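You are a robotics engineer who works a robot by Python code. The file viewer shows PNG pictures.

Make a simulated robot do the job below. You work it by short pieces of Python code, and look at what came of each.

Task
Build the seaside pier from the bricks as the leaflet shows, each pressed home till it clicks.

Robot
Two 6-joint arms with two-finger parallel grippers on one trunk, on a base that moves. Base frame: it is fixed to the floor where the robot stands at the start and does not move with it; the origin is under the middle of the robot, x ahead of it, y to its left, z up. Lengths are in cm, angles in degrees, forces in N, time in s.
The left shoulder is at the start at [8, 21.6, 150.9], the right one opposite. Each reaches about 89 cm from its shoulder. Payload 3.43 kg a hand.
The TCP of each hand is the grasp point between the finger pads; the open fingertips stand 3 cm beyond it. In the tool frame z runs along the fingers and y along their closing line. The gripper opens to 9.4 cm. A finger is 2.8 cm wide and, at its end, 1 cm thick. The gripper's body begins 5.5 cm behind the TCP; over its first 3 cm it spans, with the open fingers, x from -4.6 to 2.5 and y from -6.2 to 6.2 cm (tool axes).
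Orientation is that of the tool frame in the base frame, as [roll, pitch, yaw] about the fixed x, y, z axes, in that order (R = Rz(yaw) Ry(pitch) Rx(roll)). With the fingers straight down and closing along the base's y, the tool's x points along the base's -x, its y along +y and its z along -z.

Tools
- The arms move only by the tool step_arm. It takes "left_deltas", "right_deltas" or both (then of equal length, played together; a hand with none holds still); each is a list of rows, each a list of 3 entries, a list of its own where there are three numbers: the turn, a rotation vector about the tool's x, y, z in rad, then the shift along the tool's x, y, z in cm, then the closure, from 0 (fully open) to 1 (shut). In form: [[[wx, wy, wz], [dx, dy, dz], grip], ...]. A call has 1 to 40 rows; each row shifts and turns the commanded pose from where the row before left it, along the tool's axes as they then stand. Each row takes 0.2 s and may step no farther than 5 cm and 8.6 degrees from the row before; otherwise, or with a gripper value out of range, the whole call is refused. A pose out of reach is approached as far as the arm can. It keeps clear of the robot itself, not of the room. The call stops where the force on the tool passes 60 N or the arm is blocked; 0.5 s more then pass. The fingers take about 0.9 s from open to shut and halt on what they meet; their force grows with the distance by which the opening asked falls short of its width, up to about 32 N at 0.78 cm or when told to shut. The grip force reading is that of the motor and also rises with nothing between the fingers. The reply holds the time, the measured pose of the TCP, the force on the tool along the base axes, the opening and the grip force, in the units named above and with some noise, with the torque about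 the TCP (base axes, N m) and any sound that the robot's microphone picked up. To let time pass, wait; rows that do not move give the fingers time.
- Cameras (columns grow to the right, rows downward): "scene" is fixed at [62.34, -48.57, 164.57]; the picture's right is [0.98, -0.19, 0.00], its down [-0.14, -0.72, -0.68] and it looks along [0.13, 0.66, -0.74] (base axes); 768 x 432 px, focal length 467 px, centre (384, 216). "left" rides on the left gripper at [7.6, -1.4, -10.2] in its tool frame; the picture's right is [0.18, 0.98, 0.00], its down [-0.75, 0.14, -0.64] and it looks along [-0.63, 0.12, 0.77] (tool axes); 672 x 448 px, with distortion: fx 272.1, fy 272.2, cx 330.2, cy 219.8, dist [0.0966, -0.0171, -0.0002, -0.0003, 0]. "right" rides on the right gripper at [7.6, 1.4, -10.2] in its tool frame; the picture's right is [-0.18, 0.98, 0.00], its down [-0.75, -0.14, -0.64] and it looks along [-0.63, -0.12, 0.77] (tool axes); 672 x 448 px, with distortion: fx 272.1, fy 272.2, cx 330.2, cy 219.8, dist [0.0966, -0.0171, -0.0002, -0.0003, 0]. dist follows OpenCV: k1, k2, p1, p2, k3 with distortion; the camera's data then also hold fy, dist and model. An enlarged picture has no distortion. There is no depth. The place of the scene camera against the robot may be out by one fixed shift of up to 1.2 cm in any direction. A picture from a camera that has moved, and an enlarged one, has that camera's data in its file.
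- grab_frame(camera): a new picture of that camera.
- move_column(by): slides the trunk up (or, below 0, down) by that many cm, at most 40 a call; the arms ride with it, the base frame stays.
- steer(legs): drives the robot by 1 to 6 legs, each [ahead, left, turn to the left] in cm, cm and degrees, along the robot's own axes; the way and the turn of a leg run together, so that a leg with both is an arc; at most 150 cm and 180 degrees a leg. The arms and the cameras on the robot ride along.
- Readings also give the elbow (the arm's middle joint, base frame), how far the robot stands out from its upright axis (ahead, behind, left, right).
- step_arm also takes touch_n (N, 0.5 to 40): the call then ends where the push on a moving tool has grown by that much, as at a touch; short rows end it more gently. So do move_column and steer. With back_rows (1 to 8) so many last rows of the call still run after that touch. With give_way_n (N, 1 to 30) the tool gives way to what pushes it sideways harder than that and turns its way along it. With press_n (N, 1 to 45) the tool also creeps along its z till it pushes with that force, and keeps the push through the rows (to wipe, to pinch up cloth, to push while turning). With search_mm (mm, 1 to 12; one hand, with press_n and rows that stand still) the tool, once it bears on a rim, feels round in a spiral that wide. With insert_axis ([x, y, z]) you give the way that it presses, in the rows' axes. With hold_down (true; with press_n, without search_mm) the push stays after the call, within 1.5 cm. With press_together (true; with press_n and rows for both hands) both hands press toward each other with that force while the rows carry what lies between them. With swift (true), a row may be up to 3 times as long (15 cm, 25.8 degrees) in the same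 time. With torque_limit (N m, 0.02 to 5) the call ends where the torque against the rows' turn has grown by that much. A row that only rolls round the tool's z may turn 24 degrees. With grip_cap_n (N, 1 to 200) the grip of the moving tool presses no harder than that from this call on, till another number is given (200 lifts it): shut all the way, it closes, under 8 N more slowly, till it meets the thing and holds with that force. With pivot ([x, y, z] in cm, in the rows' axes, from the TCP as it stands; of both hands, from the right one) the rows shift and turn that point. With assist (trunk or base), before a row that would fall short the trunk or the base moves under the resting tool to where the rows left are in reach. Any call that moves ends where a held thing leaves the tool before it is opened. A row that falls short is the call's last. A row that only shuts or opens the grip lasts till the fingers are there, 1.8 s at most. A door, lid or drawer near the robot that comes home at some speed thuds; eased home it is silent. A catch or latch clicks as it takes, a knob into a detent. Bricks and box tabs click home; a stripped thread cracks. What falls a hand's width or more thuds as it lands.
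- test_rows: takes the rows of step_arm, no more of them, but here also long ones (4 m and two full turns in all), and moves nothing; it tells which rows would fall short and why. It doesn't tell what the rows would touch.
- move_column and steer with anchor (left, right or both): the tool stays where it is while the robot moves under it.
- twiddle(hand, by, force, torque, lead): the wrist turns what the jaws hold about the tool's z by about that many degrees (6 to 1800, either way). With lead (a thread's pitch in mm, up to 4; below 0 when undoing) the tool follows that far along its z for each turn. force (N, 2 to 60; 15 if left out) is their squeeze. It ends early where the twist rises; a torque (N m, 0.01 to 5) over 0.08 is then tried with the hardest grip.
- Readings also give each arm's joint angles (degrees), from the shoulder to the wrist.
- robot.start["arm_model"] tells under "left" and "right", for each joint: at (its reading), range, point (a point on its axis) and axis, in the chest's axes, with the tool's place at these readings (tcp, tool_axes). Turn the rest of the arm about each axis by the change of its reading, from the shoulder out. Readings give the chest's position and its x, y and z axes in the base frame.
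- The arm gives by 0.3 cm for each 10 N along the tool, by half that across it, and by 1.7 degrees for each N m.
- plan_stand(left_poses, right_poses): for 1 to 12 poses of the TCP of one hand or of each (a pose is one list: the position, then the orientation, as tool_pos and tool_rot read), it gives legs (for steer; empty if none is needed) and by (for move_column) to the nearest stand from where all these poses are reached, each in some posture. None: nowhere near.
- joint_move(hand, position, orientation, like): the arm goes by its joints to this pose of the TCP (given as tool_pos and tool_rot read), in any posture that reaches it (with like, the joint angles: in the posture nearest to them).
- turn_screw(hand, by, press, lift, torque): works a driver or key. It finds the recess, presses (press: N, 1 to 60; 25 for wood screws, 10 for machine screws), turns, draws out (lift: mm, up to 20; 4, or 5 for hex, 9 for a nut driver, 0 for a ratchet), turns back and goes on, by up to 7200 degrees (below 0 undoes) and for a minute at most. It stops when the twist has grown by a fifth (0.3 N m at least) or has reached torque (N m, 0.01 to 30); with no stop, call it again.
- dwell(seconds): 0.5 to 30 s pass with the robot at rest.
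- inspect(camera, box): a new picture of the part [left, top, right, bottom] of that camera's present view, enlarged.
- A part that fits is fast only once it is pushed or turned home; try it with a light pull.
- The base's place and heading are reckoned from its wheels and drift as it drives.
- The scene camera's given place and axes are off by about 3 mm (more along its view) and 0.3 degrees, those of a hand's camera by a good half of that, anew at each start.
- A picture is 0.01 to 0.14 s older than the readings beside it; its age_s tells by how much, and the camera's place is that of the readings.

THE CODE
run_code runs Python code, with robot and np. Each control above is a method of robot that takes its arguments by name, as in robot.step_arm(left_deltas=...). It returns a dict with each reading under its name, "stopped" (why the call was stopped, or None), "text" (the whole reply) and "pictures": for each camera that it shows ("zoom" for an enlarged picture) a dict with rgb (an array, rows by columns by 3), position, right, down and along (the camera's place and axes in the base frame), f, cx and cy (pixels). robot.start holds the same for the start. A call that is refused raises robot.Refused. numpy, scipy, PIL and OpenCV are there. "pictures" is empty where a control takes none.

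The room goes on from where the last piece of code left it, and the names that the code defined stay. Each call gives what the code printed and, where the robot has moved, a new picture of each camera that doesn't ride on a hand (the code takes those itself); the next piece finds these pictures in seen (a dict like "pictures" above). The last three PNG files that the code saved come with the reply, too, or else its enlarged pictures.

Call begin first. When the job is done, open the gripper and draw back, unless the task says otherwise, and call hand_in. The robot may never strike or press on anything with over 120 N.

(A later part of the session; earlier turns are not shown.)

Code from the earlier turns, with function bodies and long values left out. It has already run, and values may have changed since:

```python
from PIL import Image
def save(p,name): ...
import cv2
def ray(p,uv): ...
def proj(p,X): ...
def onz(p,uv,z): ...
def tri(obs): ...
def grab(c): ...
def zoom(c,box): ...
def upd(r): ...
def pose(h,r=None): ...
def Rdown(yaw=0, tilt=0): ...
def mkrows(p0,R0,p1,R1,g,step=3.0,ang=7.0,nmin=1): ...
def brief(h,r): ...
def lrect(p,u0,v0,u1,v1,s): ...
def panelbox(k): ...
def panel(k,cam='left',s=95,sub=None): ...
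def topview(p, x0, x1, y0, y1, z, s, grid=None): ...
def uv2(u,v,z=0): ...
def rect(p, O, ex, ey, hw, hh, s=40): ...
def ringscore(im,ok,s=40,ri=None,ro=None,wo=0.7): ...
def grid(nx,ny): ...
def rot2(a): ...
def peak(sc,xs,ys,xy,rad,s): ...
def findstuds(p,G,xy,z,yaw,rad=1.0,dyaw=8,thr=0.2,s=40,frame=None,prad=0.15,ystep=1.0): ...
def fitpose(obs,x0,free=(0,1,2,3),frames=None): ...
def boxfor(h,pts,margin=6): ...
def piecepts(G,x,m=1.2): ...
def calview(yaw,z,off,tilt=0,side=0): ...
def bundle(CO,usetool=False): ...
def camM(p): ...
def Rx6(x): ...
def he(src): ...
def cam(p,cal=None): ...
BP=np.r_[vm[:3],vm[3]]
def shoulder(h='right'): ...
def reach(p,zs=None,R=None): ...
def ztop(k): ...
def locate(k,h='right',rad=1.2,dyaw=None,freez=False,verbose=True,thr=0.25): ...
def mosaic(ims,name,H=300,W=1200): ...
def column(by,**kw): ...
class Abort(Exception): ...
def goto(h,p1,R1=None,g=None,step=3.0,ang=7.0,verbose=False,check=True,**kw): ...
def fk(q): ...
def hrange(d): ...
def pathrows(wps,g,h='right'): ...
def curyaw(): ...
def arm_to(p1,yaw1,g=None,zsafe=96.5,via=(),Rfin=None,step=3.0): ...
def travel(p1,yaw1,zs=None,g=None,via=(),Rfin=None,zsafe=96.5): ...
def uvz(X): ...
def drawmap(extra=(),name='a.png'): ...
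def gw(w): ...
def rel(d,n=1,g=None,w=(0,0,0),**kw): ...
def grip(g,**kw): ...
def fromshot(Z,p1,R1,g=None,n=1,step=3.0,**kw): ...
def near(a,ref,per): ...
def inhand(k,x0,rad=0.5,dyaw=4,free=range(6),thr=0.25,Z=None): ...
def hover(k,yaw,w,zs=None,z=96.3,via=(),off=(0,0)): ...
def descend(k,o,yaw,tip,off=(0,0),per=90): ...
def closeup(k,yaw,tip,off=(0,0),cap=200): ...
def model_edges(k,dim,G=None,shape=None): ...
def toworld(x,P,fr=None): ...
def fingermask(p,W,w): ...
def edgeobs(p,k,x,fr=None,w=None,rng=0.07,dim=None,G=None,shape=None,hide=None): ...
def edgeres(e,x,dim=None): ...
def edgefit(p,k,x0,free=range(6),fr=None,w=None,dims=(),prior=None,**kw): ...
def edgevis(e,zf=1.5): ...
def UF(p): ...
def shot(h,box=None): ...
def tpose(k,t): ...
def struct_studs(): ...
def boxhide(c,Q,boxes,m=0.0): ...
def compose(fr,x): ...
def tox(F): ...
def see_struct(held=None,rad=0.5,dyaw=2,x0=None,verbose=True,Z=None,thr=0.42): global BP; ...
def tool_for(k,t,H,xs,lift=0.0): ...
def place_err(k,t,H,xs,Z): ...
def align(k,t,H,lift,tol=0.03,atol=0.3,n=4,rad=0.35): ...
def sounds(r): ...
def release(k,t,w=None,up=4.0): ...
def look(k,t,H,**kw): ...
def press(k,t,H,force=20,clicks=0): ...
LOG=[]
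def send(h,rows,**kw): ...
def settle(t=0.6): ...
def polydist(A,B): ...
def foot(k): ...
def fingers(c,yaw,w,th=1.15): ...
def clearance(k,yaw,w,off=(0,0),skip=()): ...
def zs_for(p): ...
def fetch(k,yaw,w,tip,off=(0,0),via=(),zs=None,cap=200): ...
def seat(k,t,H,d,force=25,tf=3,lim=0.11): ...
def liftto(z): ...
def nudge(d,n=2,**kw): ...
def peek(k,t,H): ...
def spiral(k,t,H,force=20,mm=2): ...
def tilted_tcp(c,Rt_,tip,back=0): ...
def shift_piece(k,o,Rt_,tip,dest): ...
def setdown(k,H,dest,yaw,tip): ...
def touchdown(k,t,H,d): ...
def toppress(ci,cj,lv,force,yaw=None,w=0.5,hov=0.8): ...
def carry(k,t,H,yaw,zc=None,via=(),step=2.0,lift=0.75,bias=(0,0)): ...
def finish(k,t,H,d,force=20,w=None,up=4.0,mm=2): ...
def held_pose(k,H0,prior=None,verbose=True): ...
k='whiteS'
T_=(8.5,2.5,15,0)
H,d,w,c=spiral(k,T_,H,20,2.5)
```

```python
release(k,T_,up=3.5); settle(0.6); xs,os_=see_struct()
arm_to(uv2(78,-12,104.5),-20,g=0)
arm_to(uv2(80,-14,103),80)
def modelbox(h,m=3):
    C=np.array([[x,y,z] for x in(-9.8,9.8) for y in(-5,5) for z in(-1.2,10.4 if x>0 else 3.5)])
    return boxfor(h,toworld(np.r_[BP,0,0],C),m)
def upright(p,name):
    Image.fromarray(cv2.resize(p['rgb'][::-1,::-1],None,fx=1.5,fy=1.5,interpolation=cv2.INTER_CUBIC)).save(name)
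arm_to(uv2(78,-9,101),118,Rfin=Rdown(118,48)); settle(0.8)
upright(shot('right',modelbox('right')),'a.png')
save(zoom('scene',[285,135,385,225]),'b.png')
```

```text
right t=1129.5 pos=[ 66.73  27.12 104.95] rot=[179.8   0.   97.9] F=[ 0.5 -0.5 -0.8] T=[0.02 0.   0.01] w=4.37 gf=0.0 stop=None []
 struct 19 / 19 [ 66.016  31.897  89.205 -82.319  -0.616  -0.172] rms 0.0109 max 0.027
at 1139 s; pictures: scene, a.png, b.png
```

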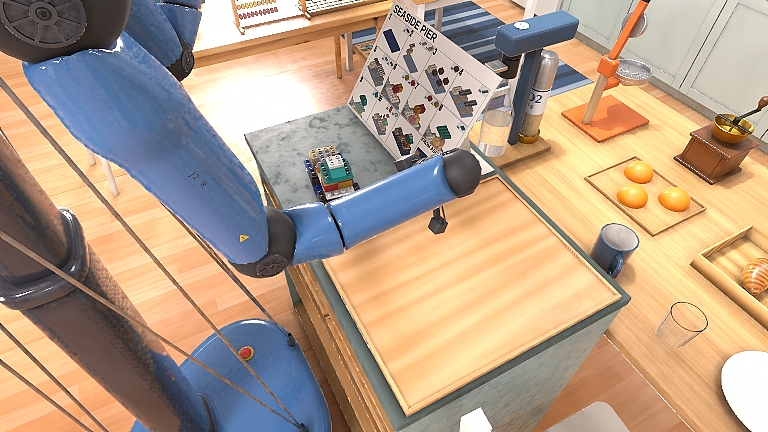

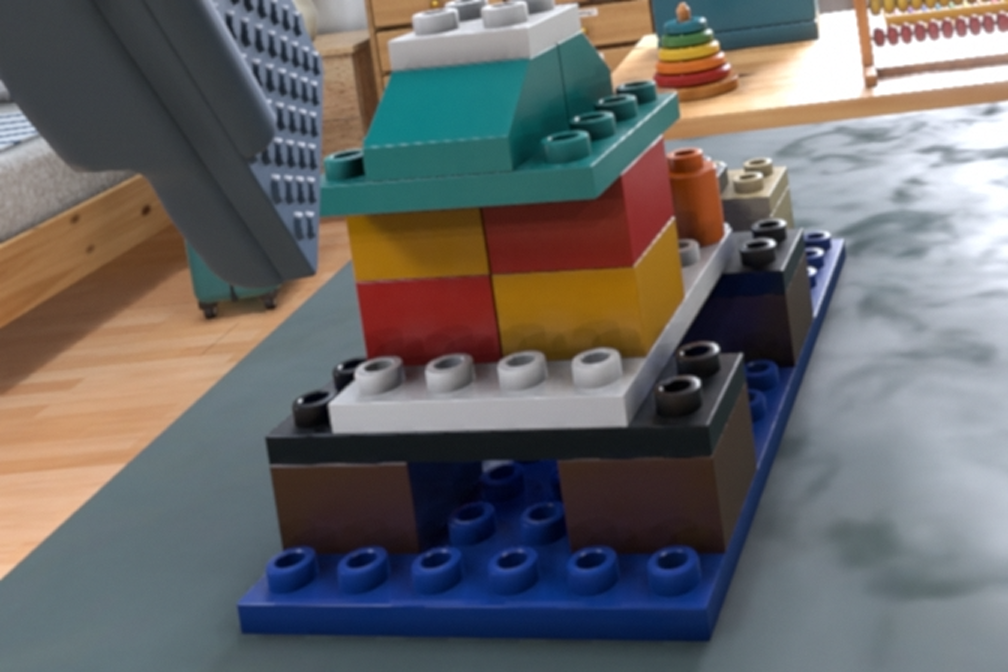

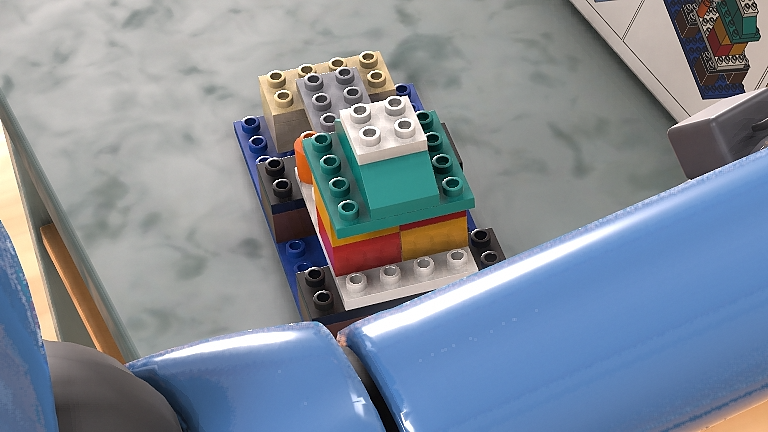

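```python
arm_to(uv2(80,-16,103),90)
arm_to(uv2(78,-28,103),18)
goto('left',uv2(70,42,112),Rdown(15,45),verbose=True)
goto('left',uv2(60,24,100),Rdown(-18,42),verbose=True); settle(0.8)
upright(shot('left',modelbox('left',8)),'a.png')
save(zoom('scene',[285,135,385,225]),'b.png')
```

```text
left t=1146.5 pos=[ 53.52  61.58 112.06] rot=[ 179.9   45.2 -165.3] F=[-0.7  0.2  0.6] T=[ 0.01 -0.01  0.03] w=9.39 gf=0.0 stop=None
Traceback (most recent call last):
  File "code95", line 5, in <module>
    goto('left',uv2(60,24,100),Rdown(-18,42),verbose=True); settle(0.8)
    ~~~~^^^^^^^^^^^^^^^^^^^^^^^^^^^^^^^^^^^^^^^^^^^^^^^^^^
  File "code27", line 10, in goto
    if not t.startswith('every row is in reach'): raise Abort('test_rows: '+t)
                                                  ^^^^^^^^^^^^^^^^^^^^^^^^^^^^
Abort: test_rows: left hand would fall short: row 2, 3, 4, 5, 6, 7, 8 (row 2: the arm would meet the robot's body; short by 2.3 cm and 3.0 degrees; no clear posture reaches the last pose from here; it does with the base 0.0 cm ahead and 10.0 to the left; it does with the tool turned by [9.0, 29.0, 0.0] degrees about the base axes; with assist the robot looks for a place from which the rows are in reach)
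at 1147 s; pictures: scene
```

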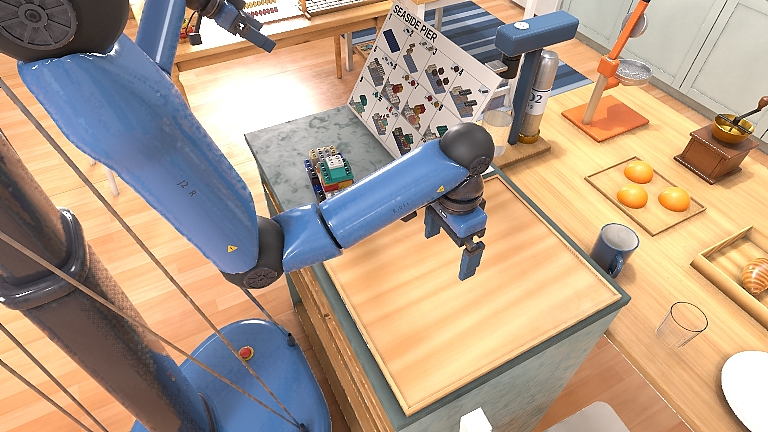

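```python
p0,R0=pose('left'); pick=None
for c in [(63,27,99,-25,30),(64,30,99,-35,32),(66,32,99,-45,35),(68,33,99,-55,38),(70,34,99,-65,40)]:
    t=robot.test_rows(left_deltas=mkrows(p0,R0,uv2(*c[:3]),Rdown(*c[3:]),0))['text']; print(c,t[:90])
    if pick is None and t.startswith('every'): pick=c
if pick:
    goto('left',uv2(*pick[:3]),Rdown(*pick[3:]),verbose=True); settle(0.8)
    upright(shot('left',modelbox('left',8)),'a.png')
```

```text
(63, 27, 99, -25, 30) left hand would fall short: row 3, 4, 5, 6, 7, 8 (row 3: the arm would meet the robot's bo
(64, 30, 99, -35, 32) left hand would fall short: row 5, 6, 7, 8 (row 5: the arm would meet the robot's body; sh
(66, 32, 99, -45, 35) every row is in reach
(68, 33, 99, -55, 38) every row is in reach
(70, 34, 99, -65, 40) left hand would fall short: row 12 (row 12: joint 5 at its end (1 is at the shoulder); sho
left t=1148.7 pos=[52.91 50.84 98.82] rot=[-179.6   34.8  135.3] F=[-0.3 -0.1 -0.4] T=[-0.01 -0.02  0.  ] w=9.39 gf=0.0 stop=None
at 1149 s; pictures: scene, a.png
```

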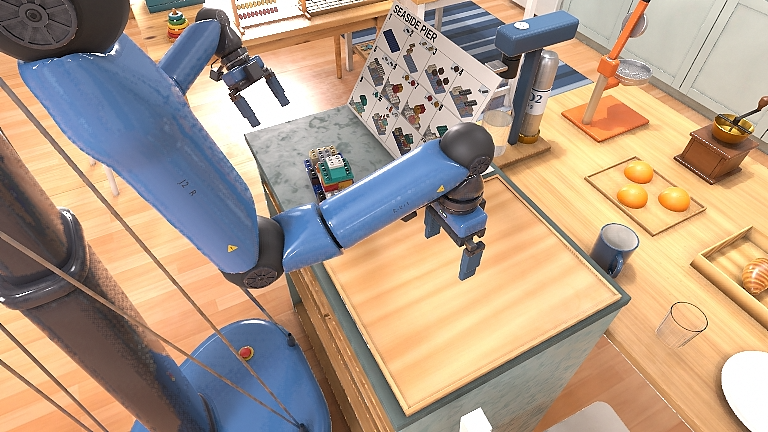

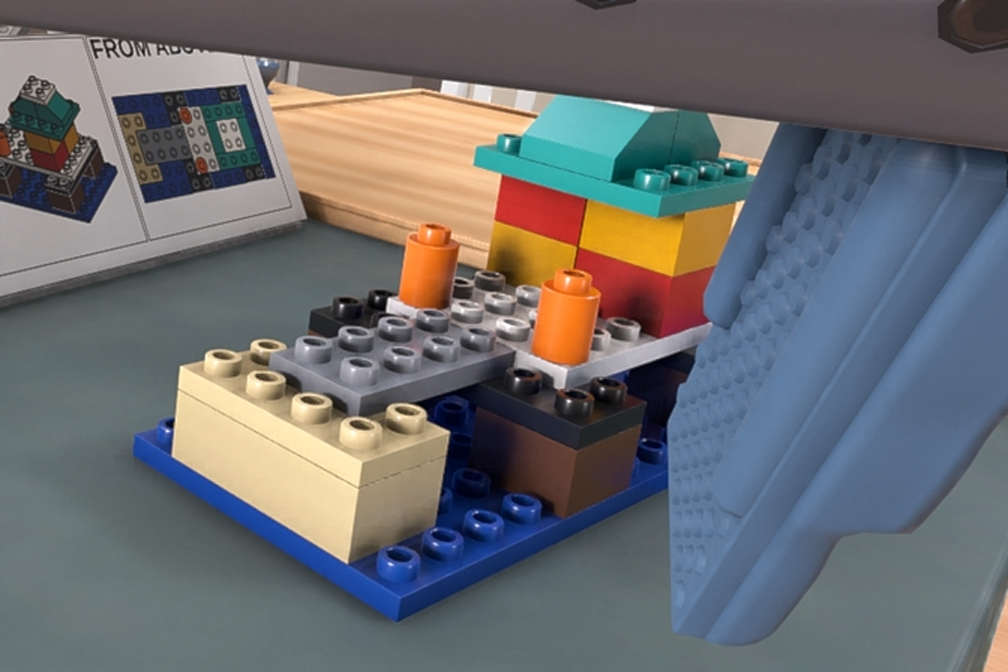

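```python
goto('left',uv2(68,42,108),Rdown(0,35),verbose=True)
arm_to(uv2(72,-38,103),10); r=settle(1); print(brief('right',r)); print(brief('left',r))
save(zoom('scene',[230,0,650,432]),'a.png')
print('plate moved by',np.round(BP[:2]-np.array([65.07,29.84]),2),'turned',round(BP[3]+82.63,1), LOG[-1],len(LOG))
```

```text
left t=1151.2 pos=[ 51.69  60.86 107.84] rot=[-179.9   35.2  179.7] F=[-0.6 -0.7 -0.3] T=[-0.01  0.   -0.02] w=9.39 gf=0.1 stop=None
right t=1153.5 pos=[ 80.23 -13.84 102.89] rot=[ 179.9   -0.3 -170.1] F=[ 0.  -0.5  0.1] T=[0.01 0.   0.01] w=9.35 gf=0.0 stop=None
left t=1153.5 pos=[ 51.73  60.81 107.94] rot=[-179.9   35.3  179.6] F=[ 0.   0.1 -0.7] T=[ 0.02 -0.01  0.01] w=9.39 gf=0.0 stop=None
plate moved by [0.95 2.06] turned 0.3 (1126.2, 'heard: click') 19
at 1153 s; pictures: scene, a.png
```

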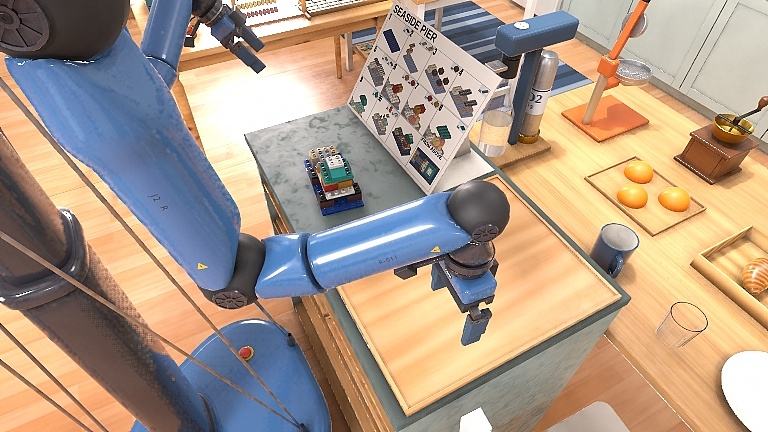

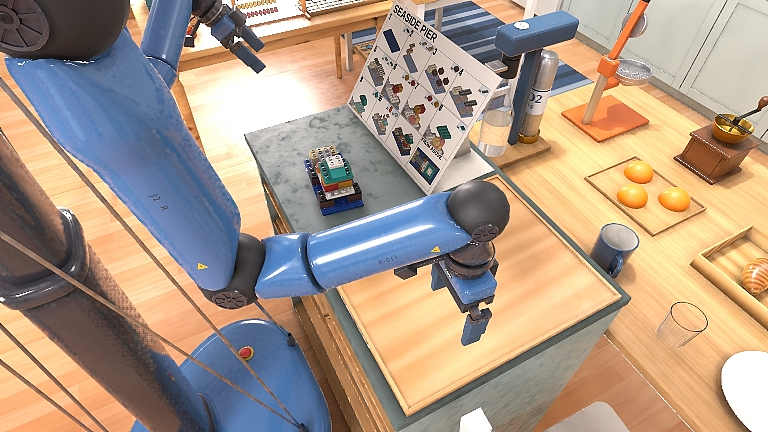

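Request:
hand_in()

```text
Handed in.
```

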